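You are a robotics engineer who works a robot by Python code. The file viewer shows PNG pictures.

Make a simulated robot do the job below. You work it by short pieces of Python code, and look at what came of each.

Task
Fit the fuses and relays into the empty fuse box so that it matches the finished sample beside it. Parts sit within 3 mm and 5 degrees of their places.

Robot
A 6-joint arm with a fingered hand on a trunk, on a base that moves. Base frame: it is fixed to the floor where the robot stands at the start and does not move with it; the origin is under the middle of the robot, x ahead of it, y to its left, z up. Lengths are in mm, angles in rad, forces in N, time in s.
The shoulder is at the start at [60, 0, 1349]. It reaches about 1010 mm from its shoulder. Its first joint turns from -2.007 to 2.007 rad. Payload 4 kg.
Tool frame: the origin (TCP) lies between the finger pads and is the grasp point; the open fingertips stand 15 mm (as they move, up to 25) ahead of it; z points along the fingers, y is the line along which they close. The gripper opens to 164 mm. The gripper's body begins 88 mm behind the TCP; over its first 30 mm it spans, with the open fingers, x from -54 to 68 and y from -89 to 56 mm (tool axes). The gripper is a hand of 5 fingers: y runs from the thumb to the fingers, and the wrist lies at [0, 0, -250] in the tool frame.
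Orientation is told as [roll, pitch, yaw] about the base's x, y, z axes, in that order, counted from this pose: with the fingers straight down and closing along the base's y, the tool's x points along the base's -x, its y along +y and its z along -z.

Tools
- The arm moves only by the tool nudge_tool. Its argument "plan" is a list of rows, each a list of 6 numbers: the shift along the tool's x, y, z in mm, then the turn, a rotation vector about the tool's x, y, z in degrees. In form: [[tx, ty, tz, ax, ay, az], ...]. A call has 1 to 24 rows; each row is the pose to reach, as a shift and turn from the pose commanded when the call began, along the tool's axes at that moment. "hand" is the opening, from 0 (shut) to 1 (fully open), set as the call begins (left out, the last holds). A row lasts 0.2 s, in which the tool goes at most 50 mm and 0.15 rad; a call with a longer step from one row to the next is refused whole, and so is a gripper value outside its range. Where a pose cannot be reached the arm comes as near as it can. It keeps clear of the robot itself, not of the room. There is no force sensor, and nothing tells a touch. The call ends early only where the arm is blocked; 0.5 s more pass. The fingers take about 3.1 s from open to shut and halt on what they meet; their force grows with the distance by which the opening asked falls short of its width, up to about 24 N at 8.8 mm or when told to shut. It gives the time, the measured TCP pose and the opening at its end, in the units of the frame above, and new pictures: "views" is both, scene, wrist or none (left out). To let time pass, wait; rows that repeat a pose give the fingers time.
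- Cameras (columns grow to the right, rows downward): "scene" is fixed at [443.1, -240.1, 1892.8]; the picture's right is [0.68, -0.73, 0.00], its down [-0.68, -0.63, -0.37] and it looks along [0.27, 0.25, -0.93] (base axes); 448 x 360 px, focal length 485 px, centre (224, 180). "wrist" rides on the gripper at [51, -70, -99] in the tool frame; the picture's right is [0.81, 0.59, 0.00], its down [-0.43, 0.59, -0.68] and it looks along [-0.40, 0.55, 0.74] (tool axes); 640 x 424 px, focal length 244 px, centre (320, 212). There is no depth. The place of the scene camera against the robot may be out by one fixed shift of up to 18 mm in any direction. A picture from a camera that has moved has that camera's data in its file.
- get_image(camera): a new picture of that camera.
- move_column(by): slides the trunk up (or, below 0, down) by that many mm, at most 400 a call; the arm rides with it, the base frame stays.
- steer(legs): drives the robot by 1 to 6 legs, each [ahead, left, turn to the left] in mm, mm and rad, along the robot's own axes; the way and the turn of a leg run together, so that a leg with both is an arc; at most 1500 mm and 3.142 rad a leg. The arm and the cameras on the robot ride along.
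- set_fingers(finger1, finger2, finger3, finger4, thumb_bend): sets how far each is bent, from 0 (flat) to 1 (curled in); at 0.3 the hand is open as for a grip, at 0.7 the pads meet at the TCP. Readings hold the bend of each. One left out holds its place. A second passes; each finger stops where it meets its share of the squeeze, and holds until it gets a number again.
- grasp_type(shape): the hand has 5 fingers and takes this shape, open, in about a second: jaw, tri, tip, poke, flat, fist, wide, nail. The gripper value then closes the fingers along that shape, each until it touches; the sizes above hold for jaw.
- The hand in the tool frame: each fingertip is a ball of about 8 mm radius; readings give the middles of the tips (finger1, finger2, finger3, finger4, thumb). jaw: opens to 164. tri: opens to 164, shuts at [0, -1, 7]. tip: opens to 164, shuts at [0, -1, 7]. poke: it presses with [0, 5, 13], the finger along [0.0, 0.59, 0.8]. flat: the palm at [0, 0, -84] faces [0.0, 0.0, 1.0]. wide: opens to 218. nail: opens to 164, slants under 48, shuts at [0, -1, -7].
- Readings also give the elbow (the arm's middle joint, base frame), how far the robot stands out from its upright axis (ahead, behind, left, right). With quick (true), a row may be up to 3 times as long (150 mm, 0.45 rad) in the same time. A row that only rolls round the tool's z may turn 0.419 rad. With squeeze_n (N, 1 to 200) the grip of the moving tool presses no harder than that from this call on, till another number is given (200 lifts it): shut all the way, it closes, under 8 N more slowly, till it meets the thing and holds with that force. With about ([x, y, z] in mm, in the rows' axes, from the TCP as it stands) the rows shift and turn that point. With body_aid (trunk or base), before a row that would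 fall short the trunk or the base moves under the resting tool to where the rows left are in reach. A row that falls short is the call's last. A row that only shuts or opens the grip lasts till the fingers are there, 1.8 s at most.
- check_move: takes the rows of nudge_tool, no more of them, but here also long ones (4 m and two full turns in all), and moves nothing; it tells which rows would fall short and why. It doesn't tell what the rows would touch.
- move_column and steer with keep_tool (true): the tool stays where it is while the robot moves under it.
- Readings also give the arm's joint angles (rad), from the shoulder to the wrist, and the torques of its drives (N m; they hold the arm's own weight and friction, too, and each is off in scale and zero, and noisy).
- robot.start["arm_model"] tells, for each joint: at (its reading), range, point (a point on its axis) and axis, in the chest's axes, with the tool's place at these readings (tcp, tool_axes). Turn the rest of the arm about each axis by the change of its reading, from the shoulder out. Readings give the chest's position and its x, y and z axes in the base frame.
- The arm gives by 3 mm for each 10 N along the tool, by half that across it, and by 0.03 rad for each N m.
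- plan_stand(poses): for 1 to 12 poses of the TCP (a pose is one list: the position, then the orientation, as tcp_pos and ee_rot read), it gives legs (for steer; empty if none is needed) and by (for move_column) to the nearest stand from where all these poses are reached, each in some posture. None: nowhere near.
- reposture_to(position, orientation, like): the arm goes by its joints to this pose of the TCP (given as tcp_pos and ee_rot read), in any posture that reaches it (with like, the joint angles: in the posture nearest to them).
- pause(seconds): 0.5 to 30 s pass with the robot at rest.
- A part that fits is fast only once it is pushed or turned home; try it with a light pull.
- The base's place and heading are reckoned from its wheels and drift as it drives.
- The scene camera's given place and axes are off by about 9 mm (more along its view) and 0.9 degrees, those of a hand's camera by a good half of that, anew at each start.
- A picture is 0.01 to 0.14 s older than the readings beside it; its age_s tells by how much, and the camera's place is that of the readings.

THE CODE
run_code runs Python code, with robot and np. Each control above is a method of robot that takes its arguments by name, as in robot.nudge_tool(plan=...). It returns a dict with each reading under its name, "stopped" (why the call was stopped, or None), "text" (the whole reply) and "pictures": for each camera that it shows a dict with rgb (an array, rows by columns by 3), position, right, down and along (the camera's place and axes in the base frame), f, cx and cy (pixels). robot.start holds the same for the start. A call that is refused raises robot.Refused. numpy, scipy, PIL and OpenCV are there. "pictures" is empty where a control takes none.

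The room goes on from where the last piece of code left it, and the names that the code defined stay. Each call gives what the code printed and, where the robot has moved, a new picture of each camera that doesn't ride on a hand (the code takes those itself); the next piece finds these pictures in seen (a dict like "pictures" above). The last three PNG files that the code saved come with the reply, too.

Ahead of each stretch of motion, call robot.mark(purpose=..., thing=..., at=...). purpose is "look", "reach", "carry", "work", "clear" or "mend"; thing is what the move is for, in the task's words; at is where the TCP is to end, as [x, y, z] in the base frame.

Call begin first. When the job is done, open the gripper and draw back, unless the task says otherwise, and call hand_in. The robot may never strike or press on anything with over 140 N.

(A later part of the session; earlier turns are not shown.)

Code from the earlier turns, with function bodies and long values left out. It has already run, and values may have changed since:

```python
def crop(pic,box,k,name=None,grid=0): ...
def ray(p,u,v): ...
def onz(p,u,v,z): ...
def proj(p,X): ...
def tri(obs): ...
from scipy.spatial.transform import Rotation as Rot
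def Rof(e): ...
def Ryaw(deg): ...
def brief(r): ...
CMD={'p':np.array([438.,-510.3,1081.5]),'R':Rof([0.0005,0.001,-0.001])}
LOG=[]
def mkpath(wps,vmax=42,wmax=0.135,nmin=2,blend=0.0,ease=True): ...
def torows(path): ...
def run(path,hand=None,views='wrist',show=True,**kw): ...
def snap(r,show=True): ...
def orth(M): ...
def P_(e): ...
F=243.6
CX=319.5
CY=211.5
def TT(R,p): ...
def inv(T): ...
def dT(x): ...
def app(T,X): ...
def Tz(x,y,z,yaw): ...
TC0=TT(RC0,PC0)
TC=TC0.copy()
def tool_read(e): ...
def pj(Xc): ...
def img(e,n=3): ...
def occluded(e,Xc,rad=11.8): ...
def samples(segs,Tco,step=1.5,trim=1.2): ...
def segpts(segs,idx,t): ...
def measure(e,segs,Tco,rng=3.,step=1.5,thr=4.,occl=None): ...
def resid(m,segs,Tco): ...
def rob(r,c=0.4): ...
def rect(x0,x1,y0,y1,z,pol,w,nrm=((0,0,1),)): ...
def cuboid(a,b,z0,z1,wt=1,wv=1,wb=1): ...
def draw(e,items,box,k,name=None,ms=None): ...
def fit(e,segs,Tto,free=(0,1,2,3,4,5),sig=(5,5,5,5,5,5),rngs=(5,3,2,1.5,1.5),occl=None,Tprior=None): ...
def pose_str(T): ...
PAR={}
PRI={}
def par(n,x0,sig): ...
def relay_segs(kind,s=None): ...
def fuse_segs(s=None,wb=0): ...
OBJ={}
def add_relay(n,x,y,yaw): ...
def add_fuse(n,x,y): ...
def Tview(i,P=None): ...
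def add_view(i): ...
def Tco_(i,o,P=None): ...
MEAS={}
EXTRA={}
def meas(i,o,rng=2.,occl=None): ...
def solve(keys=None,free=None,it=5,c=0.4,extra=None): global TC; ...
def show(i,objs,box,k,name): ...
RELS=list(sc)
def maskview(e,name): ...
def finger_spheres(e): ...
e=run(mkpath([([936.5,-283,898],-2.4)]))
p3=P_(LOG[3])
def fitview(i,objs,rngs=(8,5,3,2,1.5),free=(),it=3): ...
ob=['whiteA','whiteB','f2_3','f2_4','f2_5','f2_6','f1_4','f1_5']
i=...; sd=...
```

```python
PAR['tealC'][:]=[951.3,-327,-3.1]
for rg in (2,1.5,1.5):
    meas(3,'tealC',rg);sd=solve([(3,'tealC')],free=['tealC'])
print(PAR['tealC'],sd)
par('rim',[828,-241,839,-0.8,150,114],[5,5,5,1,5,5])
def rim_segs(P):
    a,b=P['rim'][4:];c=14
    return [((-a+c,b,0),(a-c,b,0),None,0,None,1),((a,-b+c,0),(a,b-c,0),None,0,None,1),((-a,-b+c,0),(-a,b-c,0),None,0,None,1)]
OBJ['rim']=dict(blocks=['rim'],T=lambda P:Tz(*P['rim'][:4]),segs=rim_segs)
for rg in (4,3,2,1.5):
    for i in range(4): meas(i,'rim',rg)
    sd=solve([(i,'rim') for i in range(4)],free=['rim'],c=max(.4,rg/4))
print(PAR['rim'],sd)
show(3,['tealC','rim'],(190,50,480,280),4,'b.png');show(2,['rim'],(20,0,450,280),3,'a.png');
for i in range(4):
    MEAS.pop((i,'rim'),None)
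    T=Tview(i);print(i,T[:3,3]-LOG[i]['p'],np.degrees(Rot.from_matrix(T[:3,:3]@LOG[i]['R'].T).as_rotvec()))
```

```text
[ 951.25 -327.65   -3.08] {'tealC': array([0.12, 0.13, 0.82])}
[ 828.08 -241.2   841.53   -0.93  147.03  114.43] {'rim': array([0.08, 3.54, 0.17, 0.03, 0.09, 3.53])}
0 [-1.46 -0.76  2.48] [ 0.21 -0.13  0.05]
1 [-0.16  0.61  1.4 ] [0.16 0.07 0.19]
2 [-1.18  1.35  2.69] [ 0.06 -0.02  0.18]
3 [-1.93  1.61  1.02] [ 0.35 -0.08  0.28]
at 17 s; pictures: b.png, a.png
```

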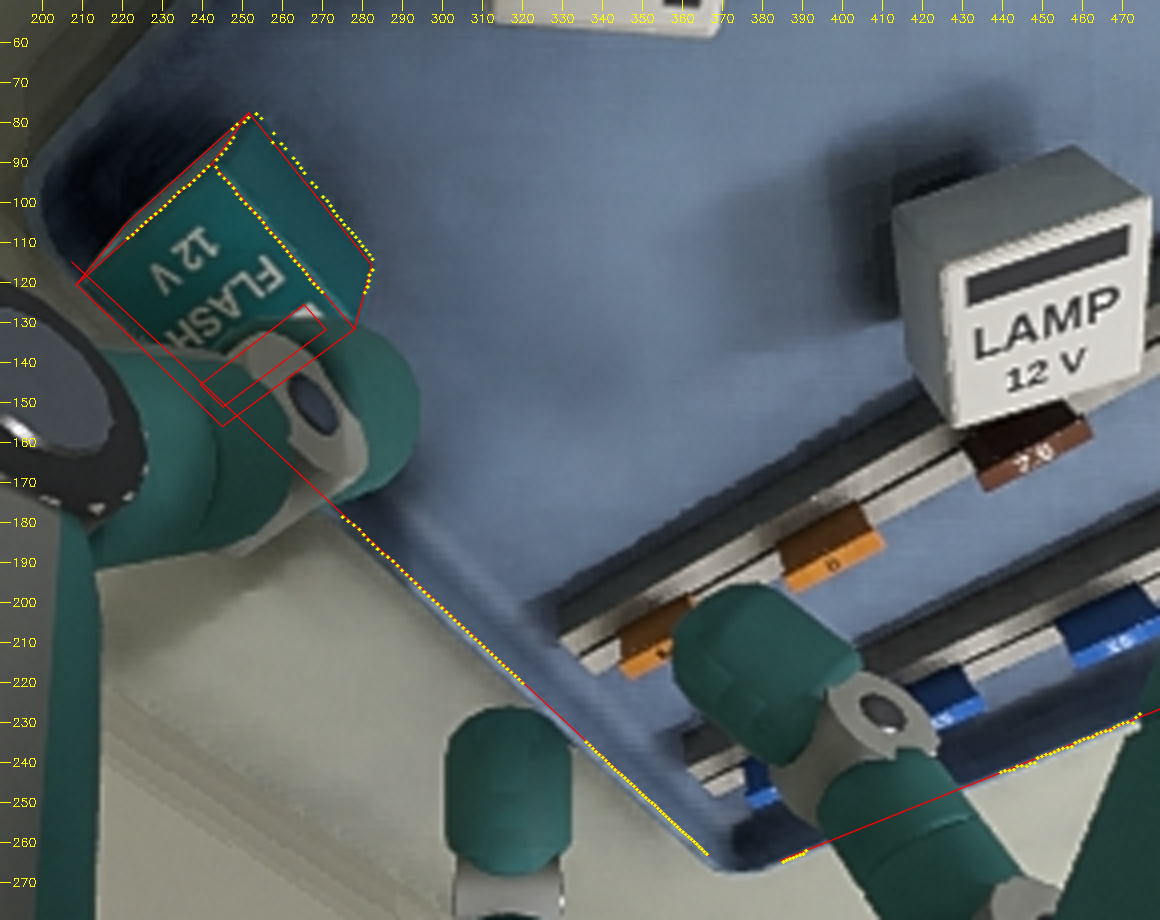

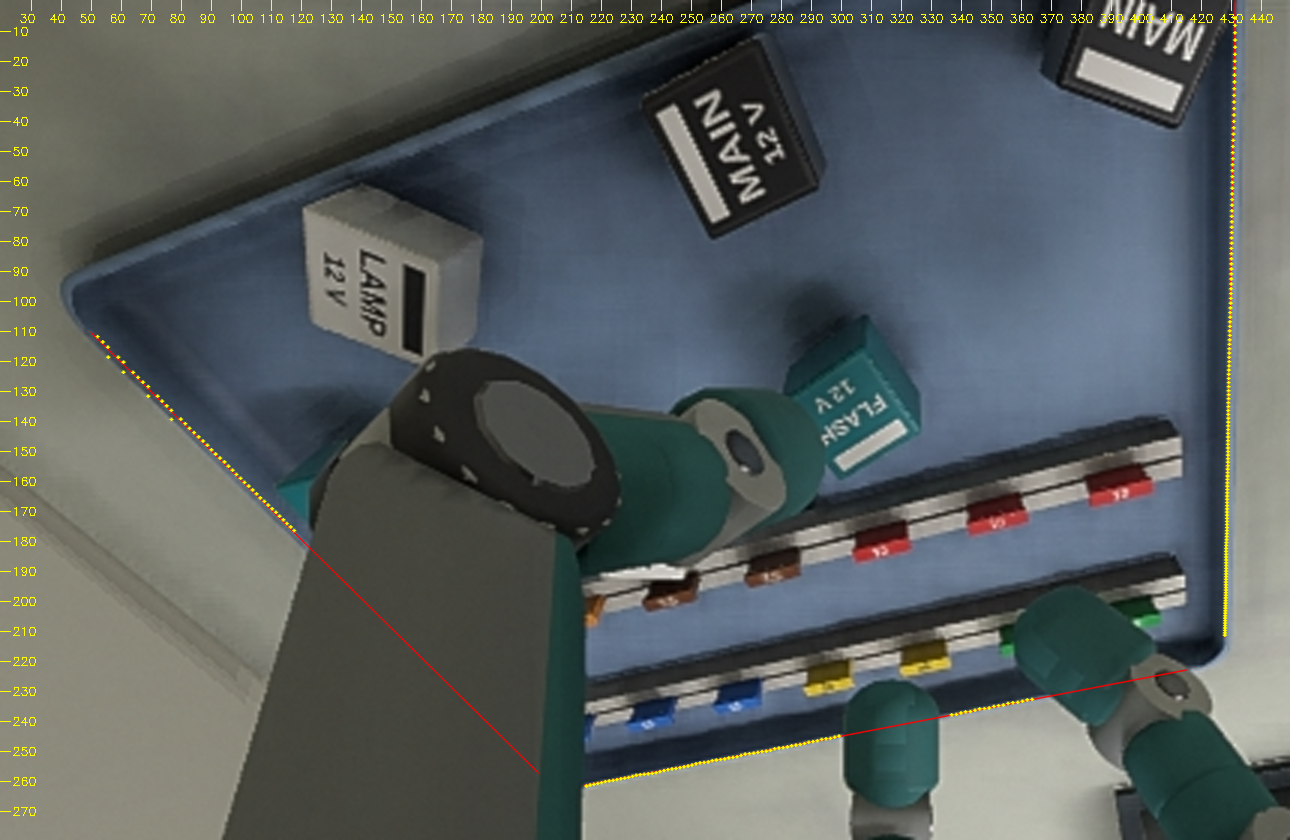

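```python
OFF=dict(p=np.array([-1.6,1.4,1.5]),R=Rot.from_rotvec(np.radians([0.22,-0.04,0.22])).as_matrix())
def W(p,yaw):
    R=Ryaw(yaw) if np.isscalar(yaw) else yaw
    return (np.array(p,float)-OFF['p'],OFF['R'].T@R)
def err(i):
    T=Tview(i);return T[:3,3]-LOG[i]['p'],np.degrees(Rot.from_matrix(T[:3,:3]@LOG[i]['R'].T).as_rotvec())
robot.mark(purpose='reach',thing='teal relay',at=[951,-328,859])
e=run(mkpath([W([951.2,-327.6,893],-3.1),W([951.2,-327.6,859.5],-3.1)],vmax=20,blend=0.6))
i=e['i'];add_view(i);print(err(i))
show(i,[o for o in OBJ if o!='tealA'],(190,50,530,300),4,'b.png');
```

```text
#4 cmd [ 952.8 -329.   858. ]
t 19.0 stop None tcp [951.3, -328.8, 859.2] rot [0.0, -0.006, -0.053] w 49.6
  tips [[112.6, -36.0, -11.3], [18.5, 26.4, 6.0], [-19.2, 26.5, 5.4], [-112.7, -36.0, -10.8], [0.6, -32.8, 5.0]] bend [0.0, 0.58, 0.58, 0.0, 0.58]
  q [0.255, 1.361, 0.0, 0.639, 0.002, 1.134, -1.775] tau [-0.01, -29.33, -1.33, -9.94, 0.07, 0.12, 0.11] chest [177.4, -142.2, 1208.6] base [173.7, -143.3, 0.002]
(array([-0.65,  0.65,  2.47]), array([ 0.25, -0.28,  0.36]))
at 19 s; pictures: scene, b.png
```

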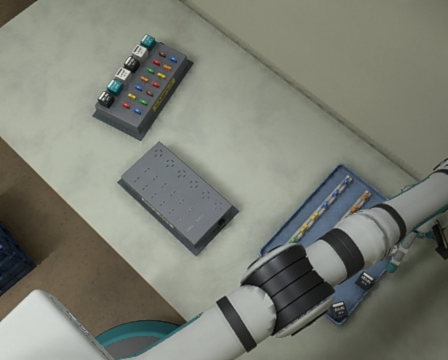

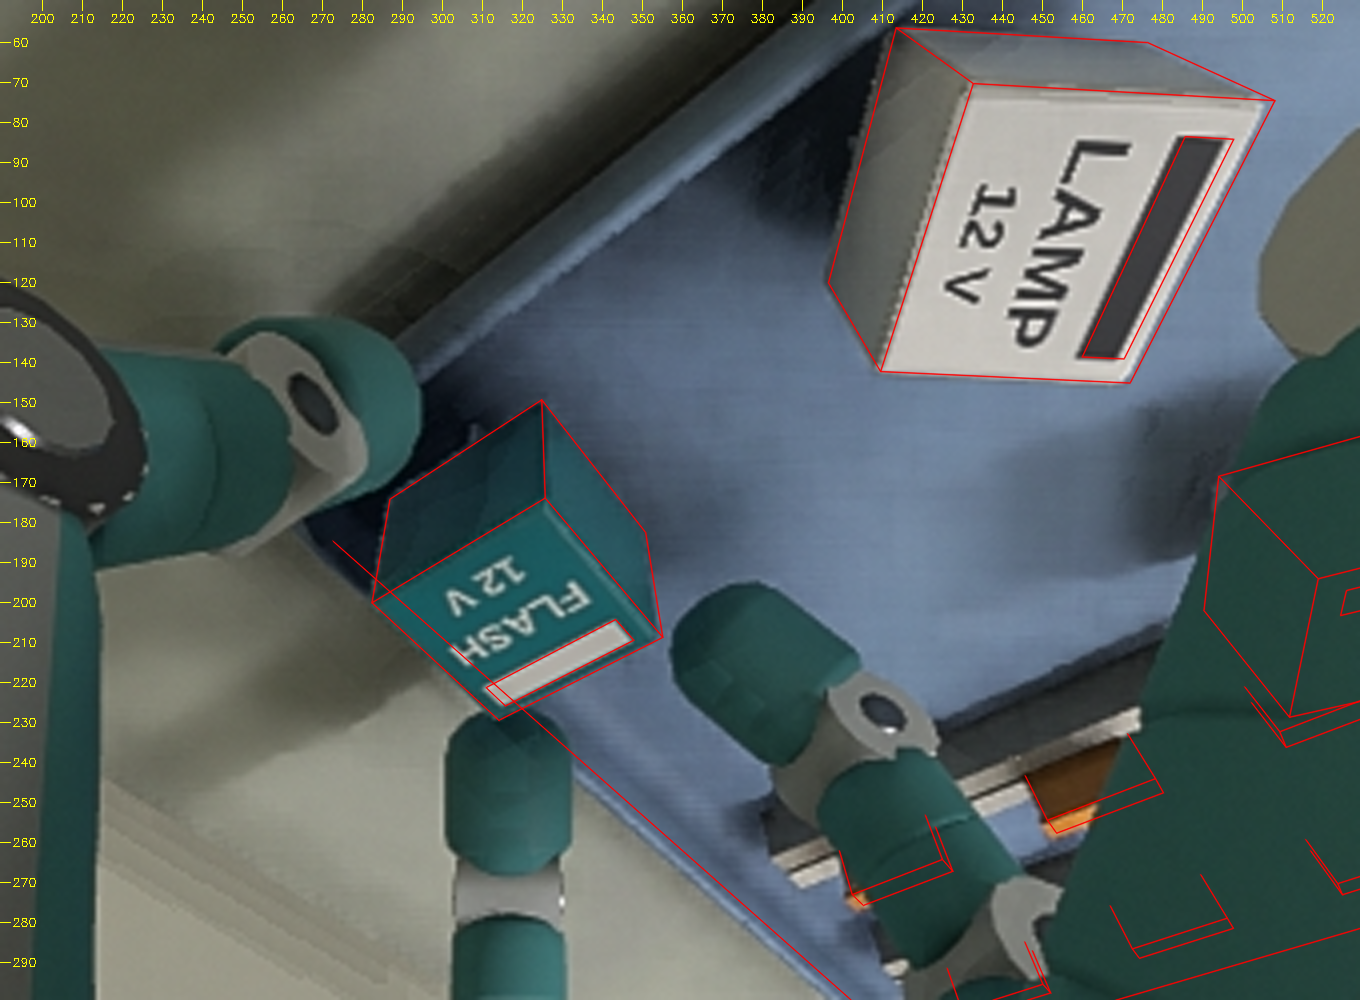

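```python
fitview(4,['tealC','whiteB'],rngs=(3,2,1.5))
# finger3 lies in the radial plane at 126 deg; its centre line in the picture ties the camera sideways
def f3res(P):
    Ci=inv(TC0@dT(P['cam']));u=np.array([np.cos(np.radians(126)),np.sin(np.radians(126)),0])
    return (pj(app(Ci,[u*32.6+[0,0,3],u*55+[0,0,-65]]))[:,0]-[316.5,317.0])/0.7
EXTRA['f3']=(['cam'],f3res)
print(f3res(PAR))
sd=solve();print(PAR['cam'],sd['cam'],f3res(PAR),PAR['tray'],PAR['rs'])
print('relay in tool',pose_str(inv(Tview(4))@OBJ['tealC']['T'](PAR)))
def hold(n=1): return [(CMD['p'].copy(),CMD['R'].copy())]*n
e=run(hold(1),hand=0.0)
i=e['i'];add_view(i)
show(i,['tealC','whiteB'],(240,110,420,290),6,'b.png');
```

```text
[1.61 1.07]
[1.51 0.55 1.83 0.21 0.12 0.27] [0.56 2.   1.99 0.13 0.17 0.18] [ 0.38 -0.23] [861.85 849.83 837.    38.  ] [13.72 25.09 10.72  6.67 11.2   0.78]
relay in tool [ 1.42  0.33 -1.55] rpy [ 179.91   -0.26 -179.66]
#5 cmd [ 952.8 -329.   858. ]
t 20.7 stop None tcp [951.3, -328.7, 859.5] rot [0.0, -0.005, -0.053] w 28.3
  tips [[104.4, -33.3, -2.8], [8.5, 18.2, 5.3], [-8.0, 17.9, 4.9], [-103.6, -32.8, -3.2], [0.3, -20.0, 6.8]] bend [0.14, 0.65, 0.65, 0.14, 0.63]
  q [0.255, 1.361, 0.0, 0.639, 0.002, 1.134, -1.775] tau [0.77, -30.1, -1.7, -9.83, 0.04, 0.16, 0.13] chest [177.4, -142.3, 1208.6] base [173.7, -143.3, 0.002]
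at 21 s; pictures: scene, b.png
```

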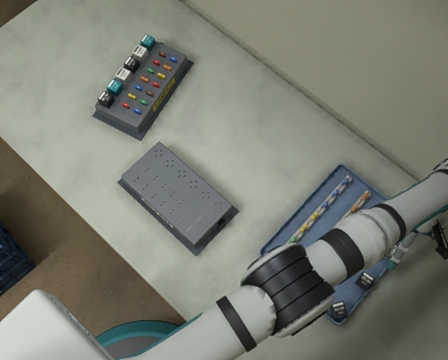

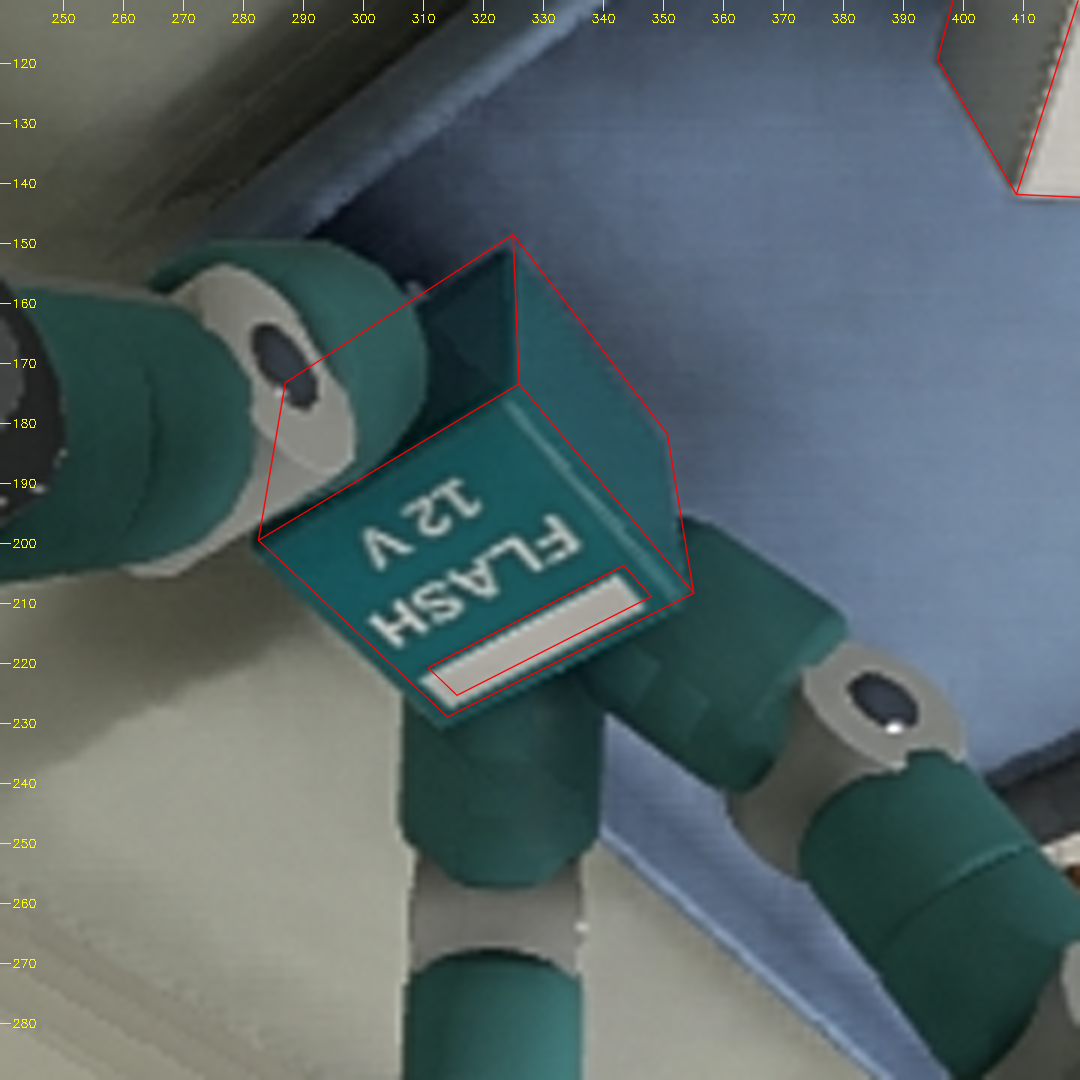

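```python
robot.mark(purpose='carry',thing='teal relay',at=[694,1,889])
e=run(mkpath([W([951,-327.6,905],-3.1),W([900,-262,935],-20),W([694,1,935],-90)],vmax=40,blend=0.8))
i=e['i'];add_view(i);print(err(i))
crop(e['pic'],(0,0,640,424),2,'a.png',40);crop(e['pic'],(220,30,460,250),5,'b.png',10);
```

```text
#6 cmd [695.6  -0.4 933.5]
t 24.5 stop None tcp [694.8, 0.6, 935.8] rot [-0.006, -0.003, -1.566] w 28.0
  tips [[89.0, -29.1, 5.1], [10.6, 16.5, 4.9], [-11.3, 16.0, 5.1], [-89.8, -29.0, 5.6], [0.3, -21.2, 6.2]] bend [0.27, 0.65, 0.65, 0.26, 0.63]
  q [-0.298, 0.532, 0.0, 1.986, -0.002, 0.625, 0.297] tau [1.05, -18.35, -1.91, -7.3, 0.17, 0.09, 0.04] chest [175.9, -140.8, 1209.2] base [173.7, -143.3, 0.002]
(array([-1.78, -0.03,  3.59]), array([0.03, 0.19, 0.47]))
at 25 s; pictures: scene, a.png, b.png
```

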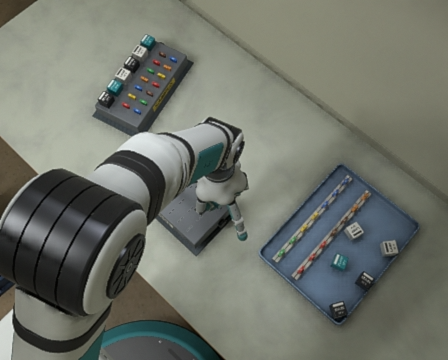

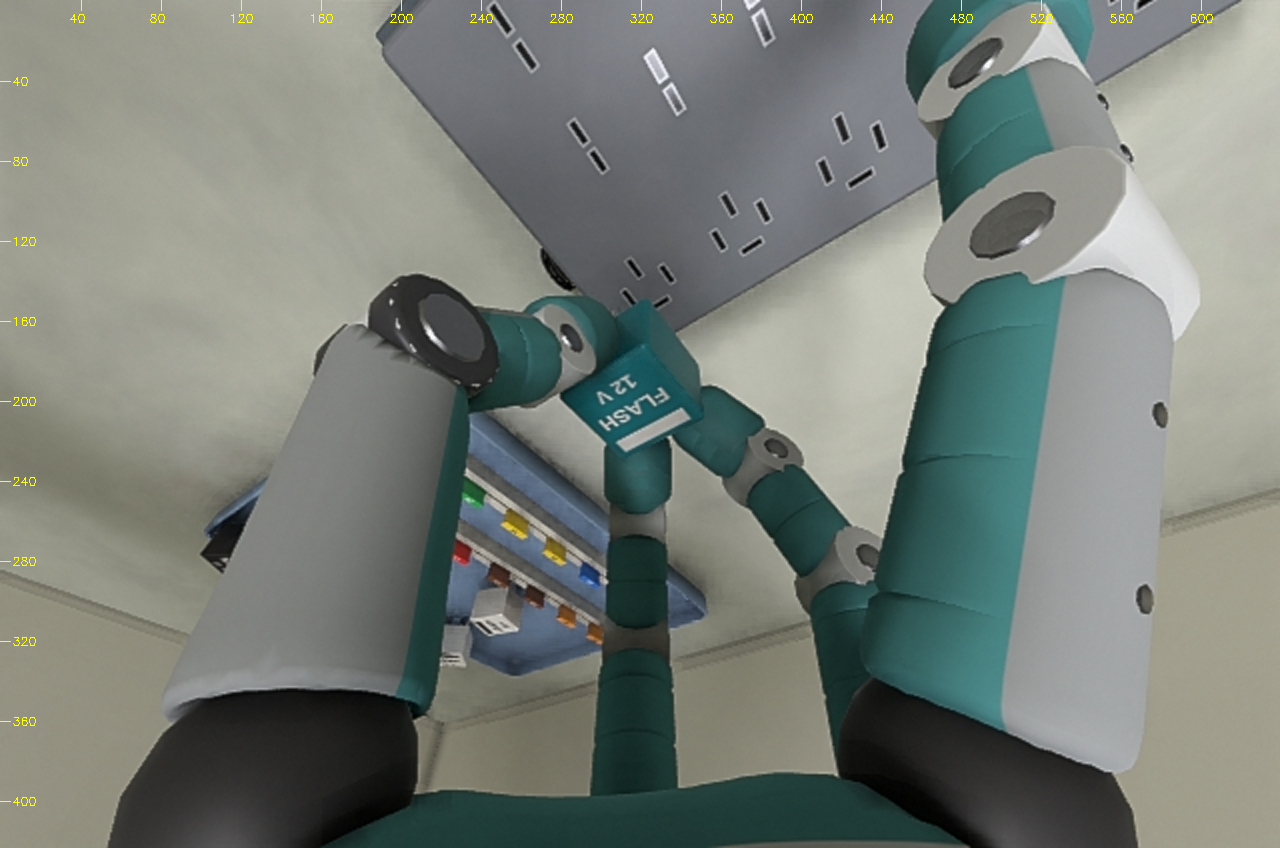

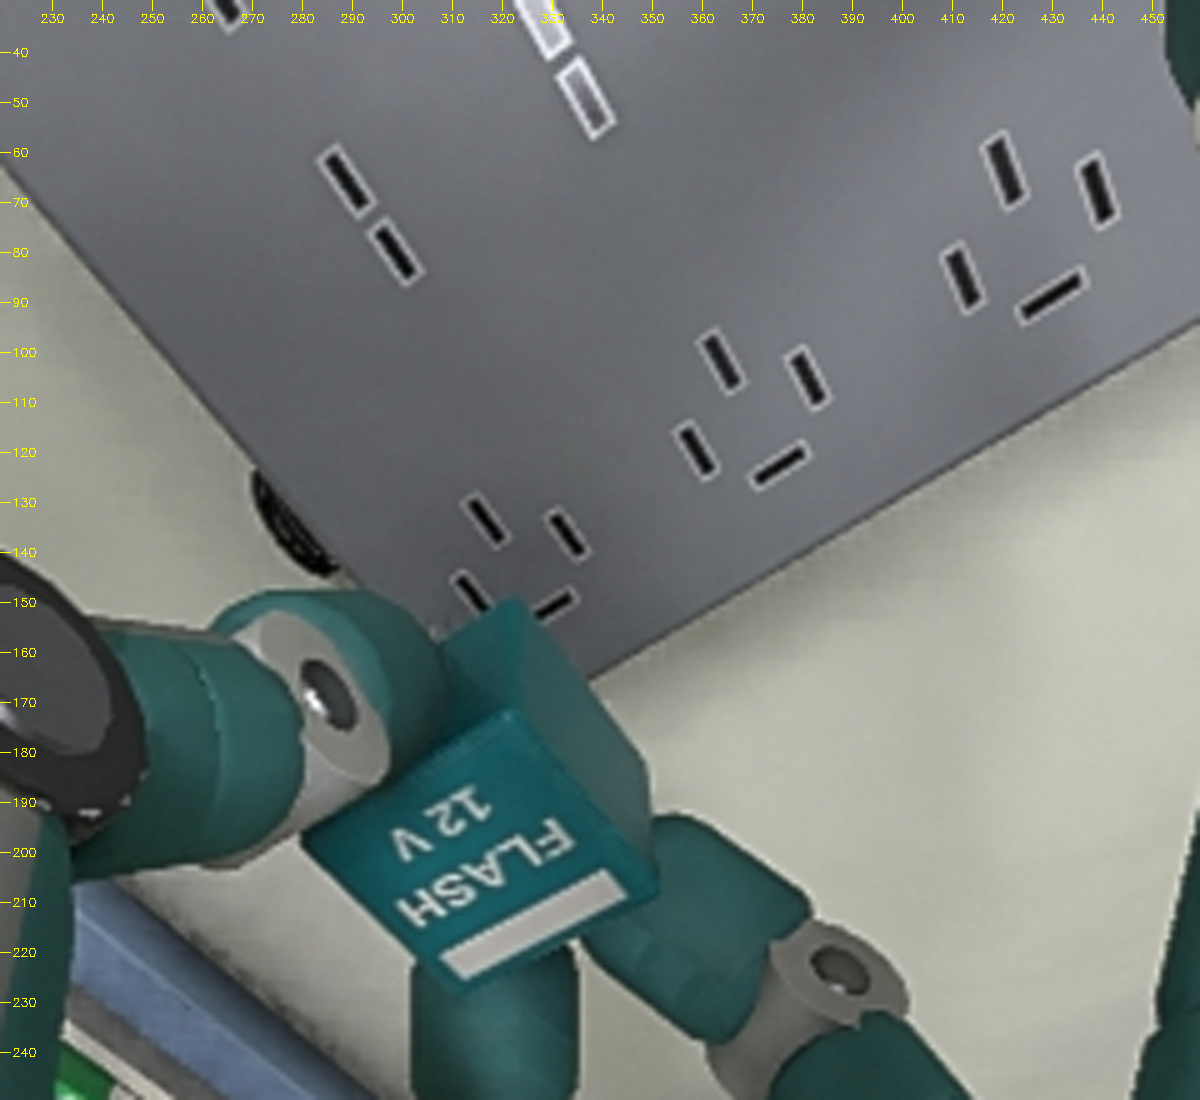

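```python
def camdict(i):
    T=Tview(i)@TC;return dict(position=T[:3,3],right=T[:3,0],down=T[:3,1],along=T[:3,2],f=F,cx=CX,cy=CY)
c6=camdict(6)
for z in (862,866,870):
    print(z)
    for n,(u,v) in dict(s6_front=(317,133.7),s6_l=(333,136.3),s5_front=(364,101.8),s5_l=(381,105),s5_r=(358.7,119.7),s5_back=(375.5,122.7),s4_front=(420.3,63.5),s4_l=(439,67.7),s4_r=(412,85),s4_back=(430,88.7),fb7a=(289,66),fb7b=(298.7,80),fb6a=(327.5,32.7),fb6b=(336.5,49),ff7a=(250,10),ff7b=(263,27.5),corner=(191,26),edge=(339,165),edge2=(459,94)).items(): print('  ',n,onz(c6,u,v,z))
crop(LOG[6]['pic'],(340,50,460,135),10,'a.png',10);
```

```text
862
   s6_front [689.65   2.54 862.  ]
   s6_l [698.34  11.06 862.  ]
   s5_front [690.08  42.01 862.  ]
   s5_l [698.81  50.45 862.  ]
   s5_r [698.7   32.95 862.  ]
   s5_back [707.72  41.68 862.  ]
   s4_front [690.47  81.32 862.  ]
   s4_l [699.56  89.97 862.  ]
   s4_r [699.19  72.52 862.  ]
   s4_back [708.3   81.28 862.  ]
   fb7a [643.8   14.58 862.  ]
   fb7b [653.49  14.47 862.  ]
   fb6a [644.03  43.57 862.  ]
   fb6b [653.7   43.44 862.  ]
   ff7a [610.79  14.88 862.  ]
   ff7b [620.5   15.17 862.  ]
   corner [596.03 -17.45 862.  ]
   edge [721.88   1.23 862.  ]
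   edge2 [722.92  95.87 862.  ]
866
   s6_front [688.19   3.65 866.  ]
   s6_l [696.68  11.97 866.  ]
   s5_front [688.61  42.2  866.  ]
   s5_l [697.13  50.45 866.  ]
   s5_r [697.03  33.35 866.  ]
   s5_back [705.85  41.89 866.  ]
   s4_front [688.99  80.61 866.  ]
   s4_l [697.87  89.06 866.  ]
   s4_r [697.51  72.01 866.  ]
   s4_back [706.41  80.57 866.  ]
   fb7a [643.4   15.41 866.  ]
   fb7b [652.86  15.3  866.  ]
   fb6a [643.63  43.73 866.  ]
   fb6b [653.07  43.6  866.  ]
   ff7a [611.15  15.7  866.  ]
   ff7b [620.64  15.99 866.  ]
   corner [596.73 -15.88 866.  ]
   edge [719.68   2.37 866.  ]
   edge2 [720.69  94.82 866.  ]
870
   s6_front [686.73   4.76 870.  ]
   s6_l [695.02  12.88 870.  ]
   s5_front [687.14  42.4  870.  ]
   s5_l [695.46  50.46 870.  ]
   s5_r [695.36  33.76 870.  ]
   s5_back [703.97  42.09 870.  ]
   s4_front [687.51  79.9  870.  ]
   s4_l [696.18  88.15 870.  ]
   s4_r [695.83  71.51 870.  ]
   s4_back [704.52  79.86 870.  ]
   fb7a [643.    16.25 870.  ]
   fb7b [652.24  16.14 870.  ]
   fb6a [643.22  43.89 870.  ]
   fb6b [652.44  43.76 870.  ]
   ff7a [611.51  16.53 870.  ]
   ff7b [620.77  16.81 870.  ]
   corner [597.43 -14.31 870.  ]
   edge [717.47   3.51 870.  ]
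   edge2 [718.46  93.78 870.  ]
at 25 s; pictures: a.png
```

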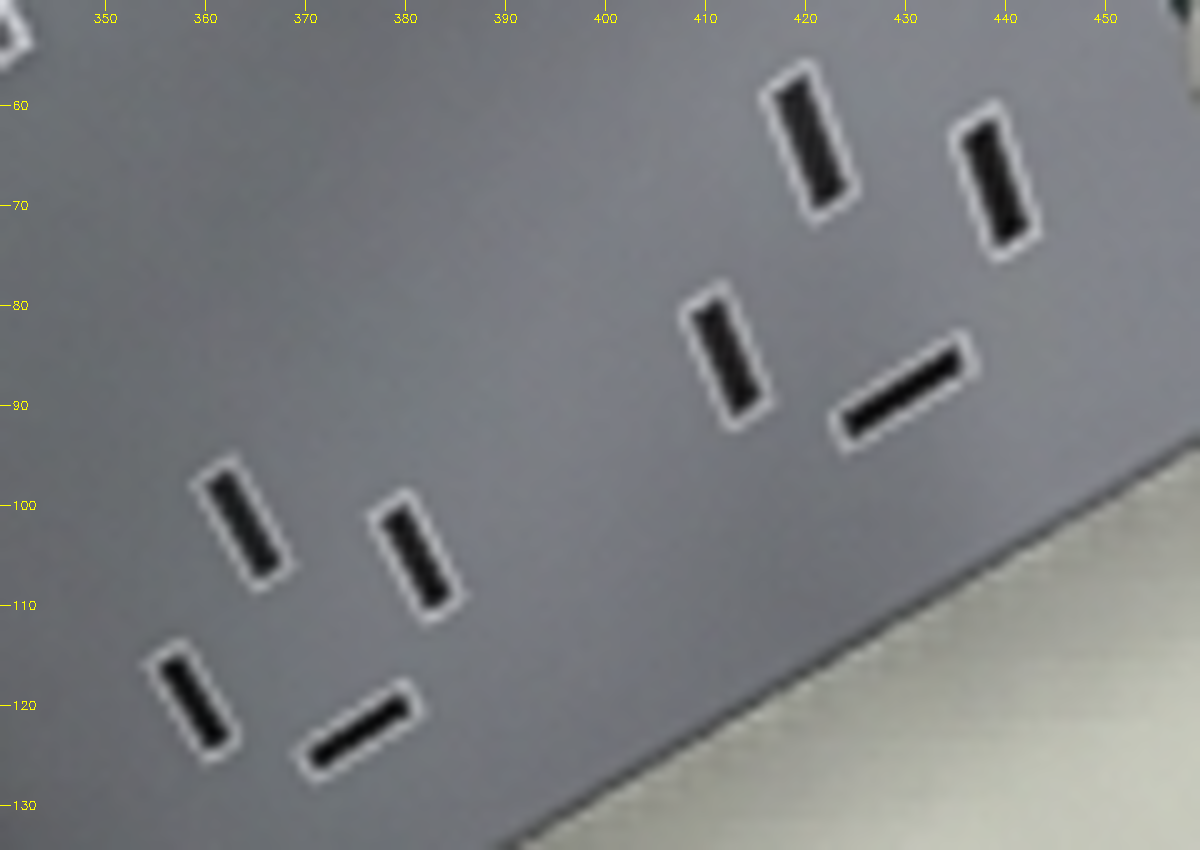

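```python
par('box',[659,98.8,868,-0.7],[5,5,5,2])
par('bs',[38,38,8.4,-10,-42,28,4.65,3.5,0.8,3.5,0.8,0.65,61,116],[.01,.03,.3,1,1,.1,.3,.5,.3,.5,.3,.3,2,2])
def rsock(k,s=None):
    s=PAR['bs'] if s is None else s; return np.array([s[0],(2.5-k)*s[1],0])   # k=0 leftmost
def fsock(row,j,s=None):
    s=PAR['bs'] if s is None else s; return np.array([s[3+row],(3-j)*s[5],0])  # row 0 back, 1 front
def slot(cx,cy,hx,hy,o):
    return rect(cx-hx,cx+hx,cy-hy,cy+hy,0,-1,1)+rect(cx-hx-o,cx+hx+o,cy-hy-o,cy+hy+o,0,1,0.5)
def box_segs(P):
    s=P['bs'];S=[];d=s[2]
    for k in range(6):
        x,y,_=rsock(k,s)
        S+=slot(x-d,y,s[7],s[8],s[11])+slot(x,y+d,s[7],s[8],s[11])+slot(x,y-d,s[7],s[8],s[11])+slot(x+d,y,s[8],s[7],s[11])
    for row in(0,1):
        for j in range(7):
            x,y,_=fsock(row,j,s)
            S+=slot(x-s[6],y,s[9],s[10],s[11])+slot(x+s[6],y,s[9],s[10],s[11])
    return S+rect(-s[12],s[12],-s[13],s[13],0,0,0.25)
_bc={}
def box_segs_c(P):
    k=P['bs'].tobytes()
    if k not in _bc:
        if len(_bc)>50:_bc.clear()
        _bc[k]=box_segs(P)
    return _bc[k]
OBJ['box']=dict(blocks=['box','bs'],T=lambda P:Tz(*P['box']),segs=box_segs_c)
# allow short slot ends
def samples(segs,Tco,step=1.5,trim=1.0):
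    cam=inv(Tco)[:3,3];out=[]
    for i,s in enumerate(segs):
        A_,B_=np.array(s[0],float),np.array(s[1],float)
        if s[2] is not None and not any(np.dot(n,cam-A_)/np.linalg.norm(cam-A_)>0.08 for n in s[2]): continue
        Xc=app(Tco,[A_,B_])
        if Xc[:,2].min()<10: continue
        uv=pj(Xc);L=np.linalg.norm(uv[1]-uv[0])
        if L<1.6: continue
        n=min(150,max(1,int((L-2*trim)/step)+1))
        ts=np.linspace(trim/L,1-trim/L,n) if n>1 else [0.5]
        out+=[(i,t) for t in ts]
    return np.array([o[0] for o in out],int),np.array([o[1] for o in out])
def cub_occl(Tco,a,b,z0,z1):
    Ti=inv(Tco);o=Ti[:3,3];lo=np.array([-a,-b,z0]);hi=np.array([a,b,z1])
    def f(Xc):
        d=app(Ti,Xc)-o;d[np.abs(d)<1e-9]=1e-9;t1=(lo-o)/d;t2=(hi-o)/d
        tn=np.minimum(t1,t2).max(1);tf=np.maximum(t1,t2).min(1);return (tn<tf)&(tn<1)&(tf>0)
    return f
def anyocc(fs): return lambda Xc:np.any([f(Xc) for f in fs],0)
RH=np.diag([-1.,1,-1])
def add_held(n,kind,p=(0,0,-1.5),T0=None):
    par(n,[0]*6,[3,3,3,2,2,3]);T0=TT(RH,p) if T0 is None else T0
    if kind=='fuse': OBJ[n]=dict(hand=True,blocks=[n,'fs'],T=lambda P:T0@dT(P[n]),segs=lambda P:fuse_segs(P['fs'],1))
    else: OBJ[n]=dict(hand=True,blocks=[n,'rs'],T=lambda P:T0@dT(P[n]),segs=lambda P:relay_segs(kind,P['rs']))
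def fitheld(i,n,rngs=(4,3,2,1.5,1.5)):
    for rg in rngs:
        meas(i,n,rg);sd=solve([(i,n)],free=[n],c=max(.4,rg/4),extra={})
    return sd[n]
add_held('h6','teal',(0,-1.5,-1.5));print(fitheld(6,'h6'),pose_str(OBJ['h6']['T'](PAR)))
oc=cub_occl(Tco_(6,'h6'),15.5,15.5,-27,1)
for rg in (3,2,1.5,1.2):
    meas(6,'box',rg,oc);sd=solve([(6,'box')],free=['box']+(['bs'] if rg<3 else []),c=max(.4,rg/4),extra={})
print(PAR['box'],PAR['bs'])
show(6,['box','h6'],(180,0,470,240),4.5,'a.png');
show(6,RELS+['f1_%d'%j for j in range(7)]+['f2_%d'%j for j in range(7)],(200,200,360,345),7,'b.png');
```

```text
[0.23 0.3  0.4  0.56 0.46 0.44] [ 1.74 -2.41 -2.84] rpy [-177.15    0.18 -179.27]
[659.08  99.67 868.55  -0.88] [ 38.    38.     8.38 -10.02 -41.98  27.98   4.71   3.61   0.86   3.11   0.86   0.91  60.73 116.7 ]
at 25 s; pictures: a.png, b.png
```

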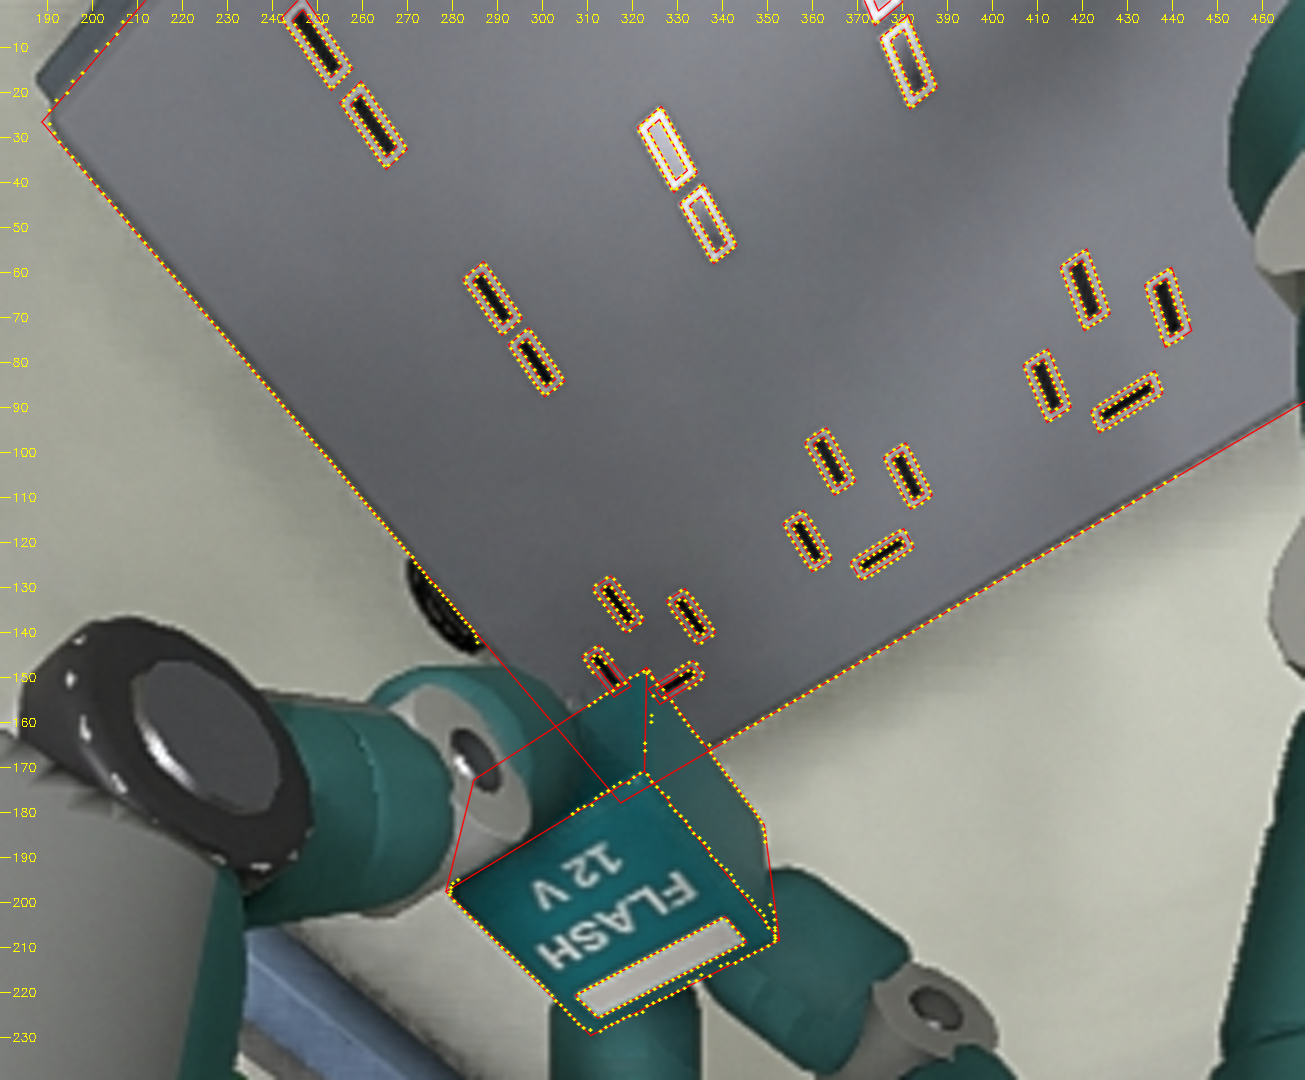

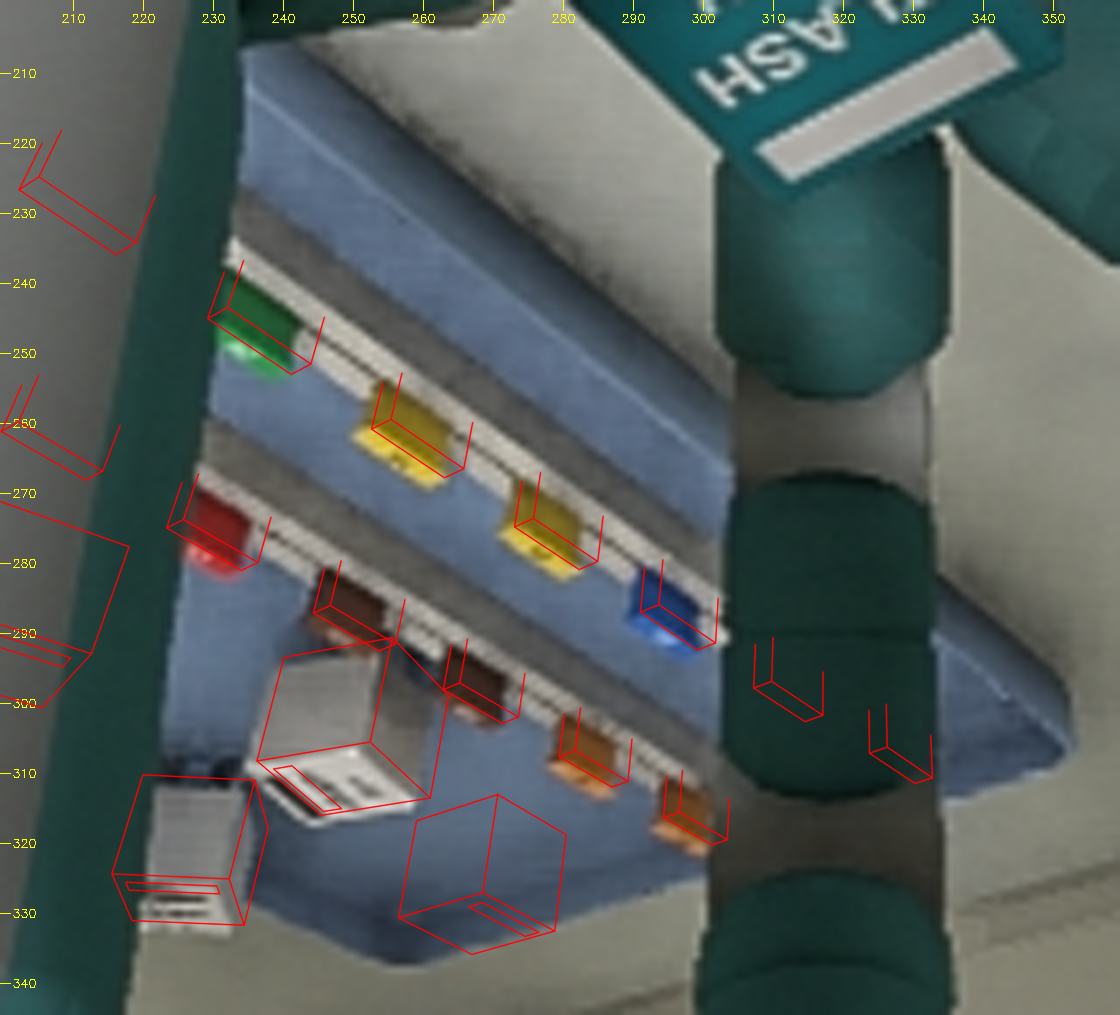

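```python
ob=['f1_1','f1_2','f1_3','f1_4','f2_3','f2_5','f2_6','whiteA']
PRI['v6'][1][:]=[3,3,3,.5,.5,.5]
PAR['v6'][:]=0
# coarse: shift the view until the tray parts fit, measure them, then restore
best=None
Tb=Tco_(6,'box')
fitview(6,ob,rngs=(5,4,3,2,1.5))
show(6,ob,(200,200,360,345),7,'b.png')
PAR['v6'][:]=0;PRI['v6'][1][:]=[.7,.7,.7,.12,.12,.12]
for i in range(6): PRI['v%d'%i][1][:]=[.7,.7,.7,.12,.12,.12]
sd=solve(it=10,c=2);sd=solve(it=6)
for i in (0,1):
    for rg in (3,2,1.2):
        meas(i,'box',rg)
        m=MEAS[(i,'box')];k=m['idx']>=len(box_segs_c(PAR))-4;MEAS[(i,'box')]={a:b[k] for a,b in m.items()}
    MEAS.pop((i,'box'))
oc=cub_occl(Tco_(6,'h6'),15.5,15.5,-27,1)
for (i,o) in list(MEAS): meas(i,o,1.2 if o=='box' else 1.5,oc if i==6 and o!='h6' else None)
sd=solve()
for n in ['cam','box','bs','rs','fs','tray','h6']+['v%d'%i for i in (0,1,2,3,4,6)]: print(n,PAR[n],sd[n])
print(f3res(PAR),pose_str(OBJ['h6']['T'](PAR)))
for i in (0,1,2,3,4,6): print(i,*err(i))
show(6,['box','h6'],(265,120,375,235),9,'a.png');
```

```text
cam [ 1.22 -0.05  1.97  0.36  0.22  0.12] [0.43 1.34 1.4  0.1  0.11 0.13]
box [658.11 100.14 867.75  -0.67] [0.99 0.79 1.8  0.16]
bs [ 38.    38.     8.38  -9.98 -41.95  28.     4.71   3.6    0.86   3.11   0.86   0.91  60.71 116.75] [0.01 0.03 0.04 0.11 0.16 0.04 0.06 0.07 0.03 0.06 0.03 0.04 0.2  0.22]
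rs [13.69 25.06 10.69  6.66 11.18  0.78] [0.04 0.2  0.04 0.04 0.04 0.06]
fs [ 9.21  2.44 10.51] [0.07 0.04 2.  ]
tray [861.65 849.71 837.    38.  ] [1.75 1.76 5.   0.3 ]
h6 [-2.11 -1.58  0.8   2.65 -0.14 -0.57] [0.59 0.72 1.74 0.58 0.47 0.47]
v0 [ 0.16 -0.09 -0.54  0.01 -0.06  0.04] [0.48 0.49 0.47 0.09 0.1  0.07]
v1 [ 0.08 -0.27  0.05  0.04 -0.02 -0.01] [0.46 0.46 0.43 0.09 0.1  0.07]
v2 [-0.09 -0.17 -0.27 -0.    0.06 -0.03] [0.36 0.41 0.33 0.08 0.09 0.07]
v3 [-0.43  0.36  0.77 -0.03  0.05 -0.04] [0.42 0.43 0.39 0.1  0.11 0.08]
v4 [ 0.52  0.18 -0.15 -0.07 -0.05  0.08] [0.48 0.48 0.4  0.11 0.1  0.09]
v6 [ 0.21  0.26  0.18  0.08  0.02 -0.05] [0.67 0.61 0.59 0.1  0.1  0.1 ]
[ 0.37 -0.56] [ 2.11 -3.08 -2.3 ] rpy [-177.35    0.13 -179.43]
0 [-1.29 -0.88  2.44] [ 0.19 -0.15  0.05]
1 [-0.01  0.67  1.34] [0.13 0.07 0.19]
2 [-1.2   1.17  2.92] [ 0.06 -0.03  0.18]
3 [-1.93  1.48  0.98] [ 0.41 -0.07  0.34]
4 [-1.16  0.85  2.62] [ 0.32 -0.33  0.28]
6 [-1.53  0.17  3.4 ] [0.05 0.27 0.52]
at 25 s; pictures: b.png, a.png
```

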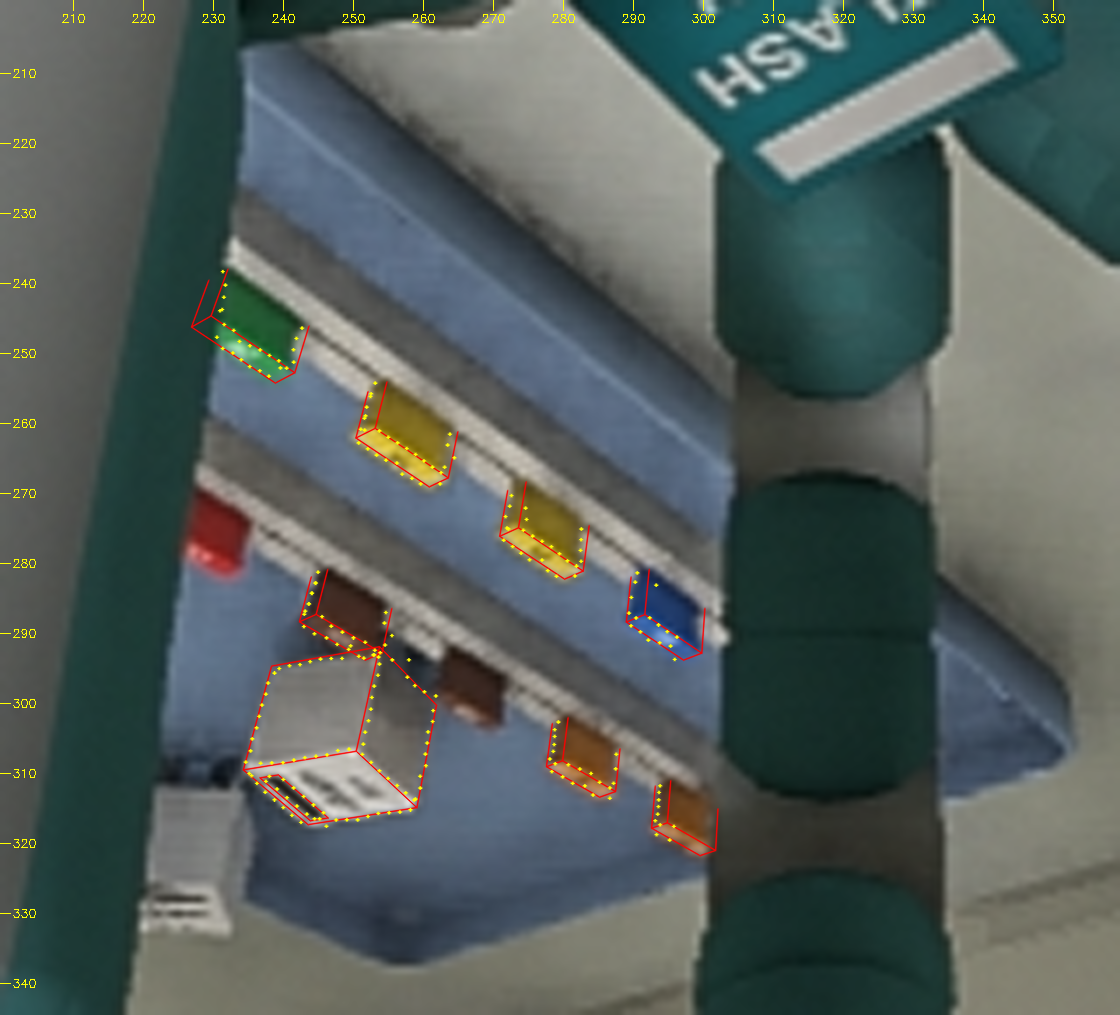

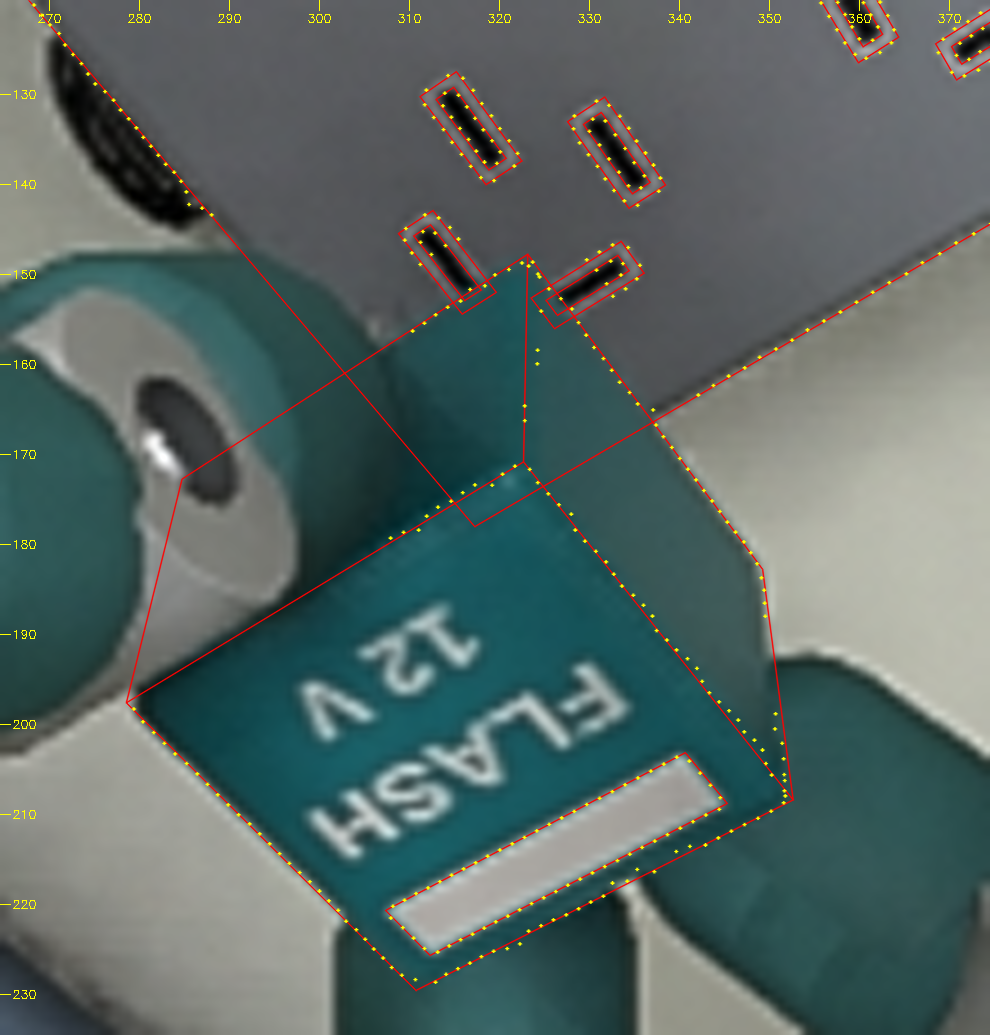

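```python
def setoff(i):
    T=Tview(i);OFF['p']=T[:3,3]-LOG[i]['p'];OFF['R']=T[:3,:3]@LOG[i]['R'].T
def Tbox(): return Tz(*PAR['box'])
def rtarget(k,gap):
    x,y,_=rsock(k);return Tbox()@Tz(x,y,25+gap,-90)
def WT(T): return W(T[:3,3],T[:3,:3])
def rel_report(i,h,Tt,depth):
    D=inv(Tt)@Tview(i)@OBJ[h]['T'](PAR);tip=app(D,[0,0,-depth])
    rp=Rot.from_matrix(D[:3,:3]).as_euler('xyz',degrees=True)
    print('  part vs seat: top',D[:3,3],'tips',tip+[0,0,depth],'rpy',rp,'| in hand',pose_str(OBJ[h]['T'](PAR)),'| arm err',*err(i))
    return D
print('before grip',pose_str(inv(Tview(4))@OBJ['tealC']['T'](PAR)))
setoff(6)
Th=OBJ['h6']['T'](PAR)
e=run(mkpath([WT(rtarget(5,15)@inv(Th))],vmax=12))
def look_relay(e,kind,prev,k,name='a.png'):
    i=e['i'];add_view(i);h='h%d'%i;add_held(h,kind,T0=OBJ[prev]['T'](PAR));PRI[h][1][:]=[2,2,2,2,2,2]
    fitheld(i,h,(3,2,1.5,1.5))
    oc=anyocc([cub_occl(Tco_(i,h),15.5,15.5,-38,1)]+placed_occl(i))
    for rg in (4,3,2,1.2,1.2):
        meas(i,'box',rg,oc);solve([(i,'box')],free=['v%d'%i],c=max(.4,rg/4),extra={},it=3)
    m=MEAS[(i,'box')];r=resid(m,box_segs_c(PAR),Tco_(i,'box'))/m['w']
    print('  box fit n',len(r),'med',round(np.median(np.abs(r)),2),'v',PAR['v%d'%i])
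    rel_report(i,h,rtarget(k,0),36)
    show(i,['box',h],(240,60,440,240),6,name);return h
PLACED=[]
def placed_occl(i):
    Ci=inv(Tview(i)@TC);return [cub_occl(Ci@Tbox()@T,a,b,z0,1.5) for T,a,b,z0 in PLACED]
h=look_relay(e,'teal','h6',5)
crop(e['pic'],(280,120,380,220),10,'b.png',10);
```

```text
before grip [ 1.83 -0.39 -1.04] rpy [ 179.88   -0.29 -179.75]
#7 cmd [699.5    2.42 901.9 ]
t 25.8 stop None tcp [697.1, 3.1, 904.3] rot [-0.041, -0.001, -1.575] w 27.9
  tips [[89.0, -29.1, 5.1], [11.2, 16.0, 6.5], [-11.2, 15.1, 4.9], [-89.8, -29.0, 5.6], [0.1, -22.5, 5.5]] bend [0.27, 0.65, 0.65, 0.26, 0.63]
  q [-0.295, 0.625, 0.0, 1.937, 0.023, 0.616, 0.281] tau [0.39, -18.67, -2.24, -6.78, 0.15, 0.15, 0.07] chest [176.1, -140.7, 1209.2] base [173.8, -143.3, 0.002]
  box fit n 860 med 0.13 v [-1.21  0.04  0.09  0.05 -0.06 -0.08]
  part vs seat: top [-0.07 -0.68 14.79] tips [ 0.4  -0.68 14.79] rpy [-0.   -0.75 -0.3 ] | in hand [ 2.08 -3.26 -2.09] rpy [-177.58    0.65 -179.26] | arm err [-2.01  0.27  3.41] [-0.17  0.04  0.36]
at 26 s; pictures: scene, a.png, b.png
```

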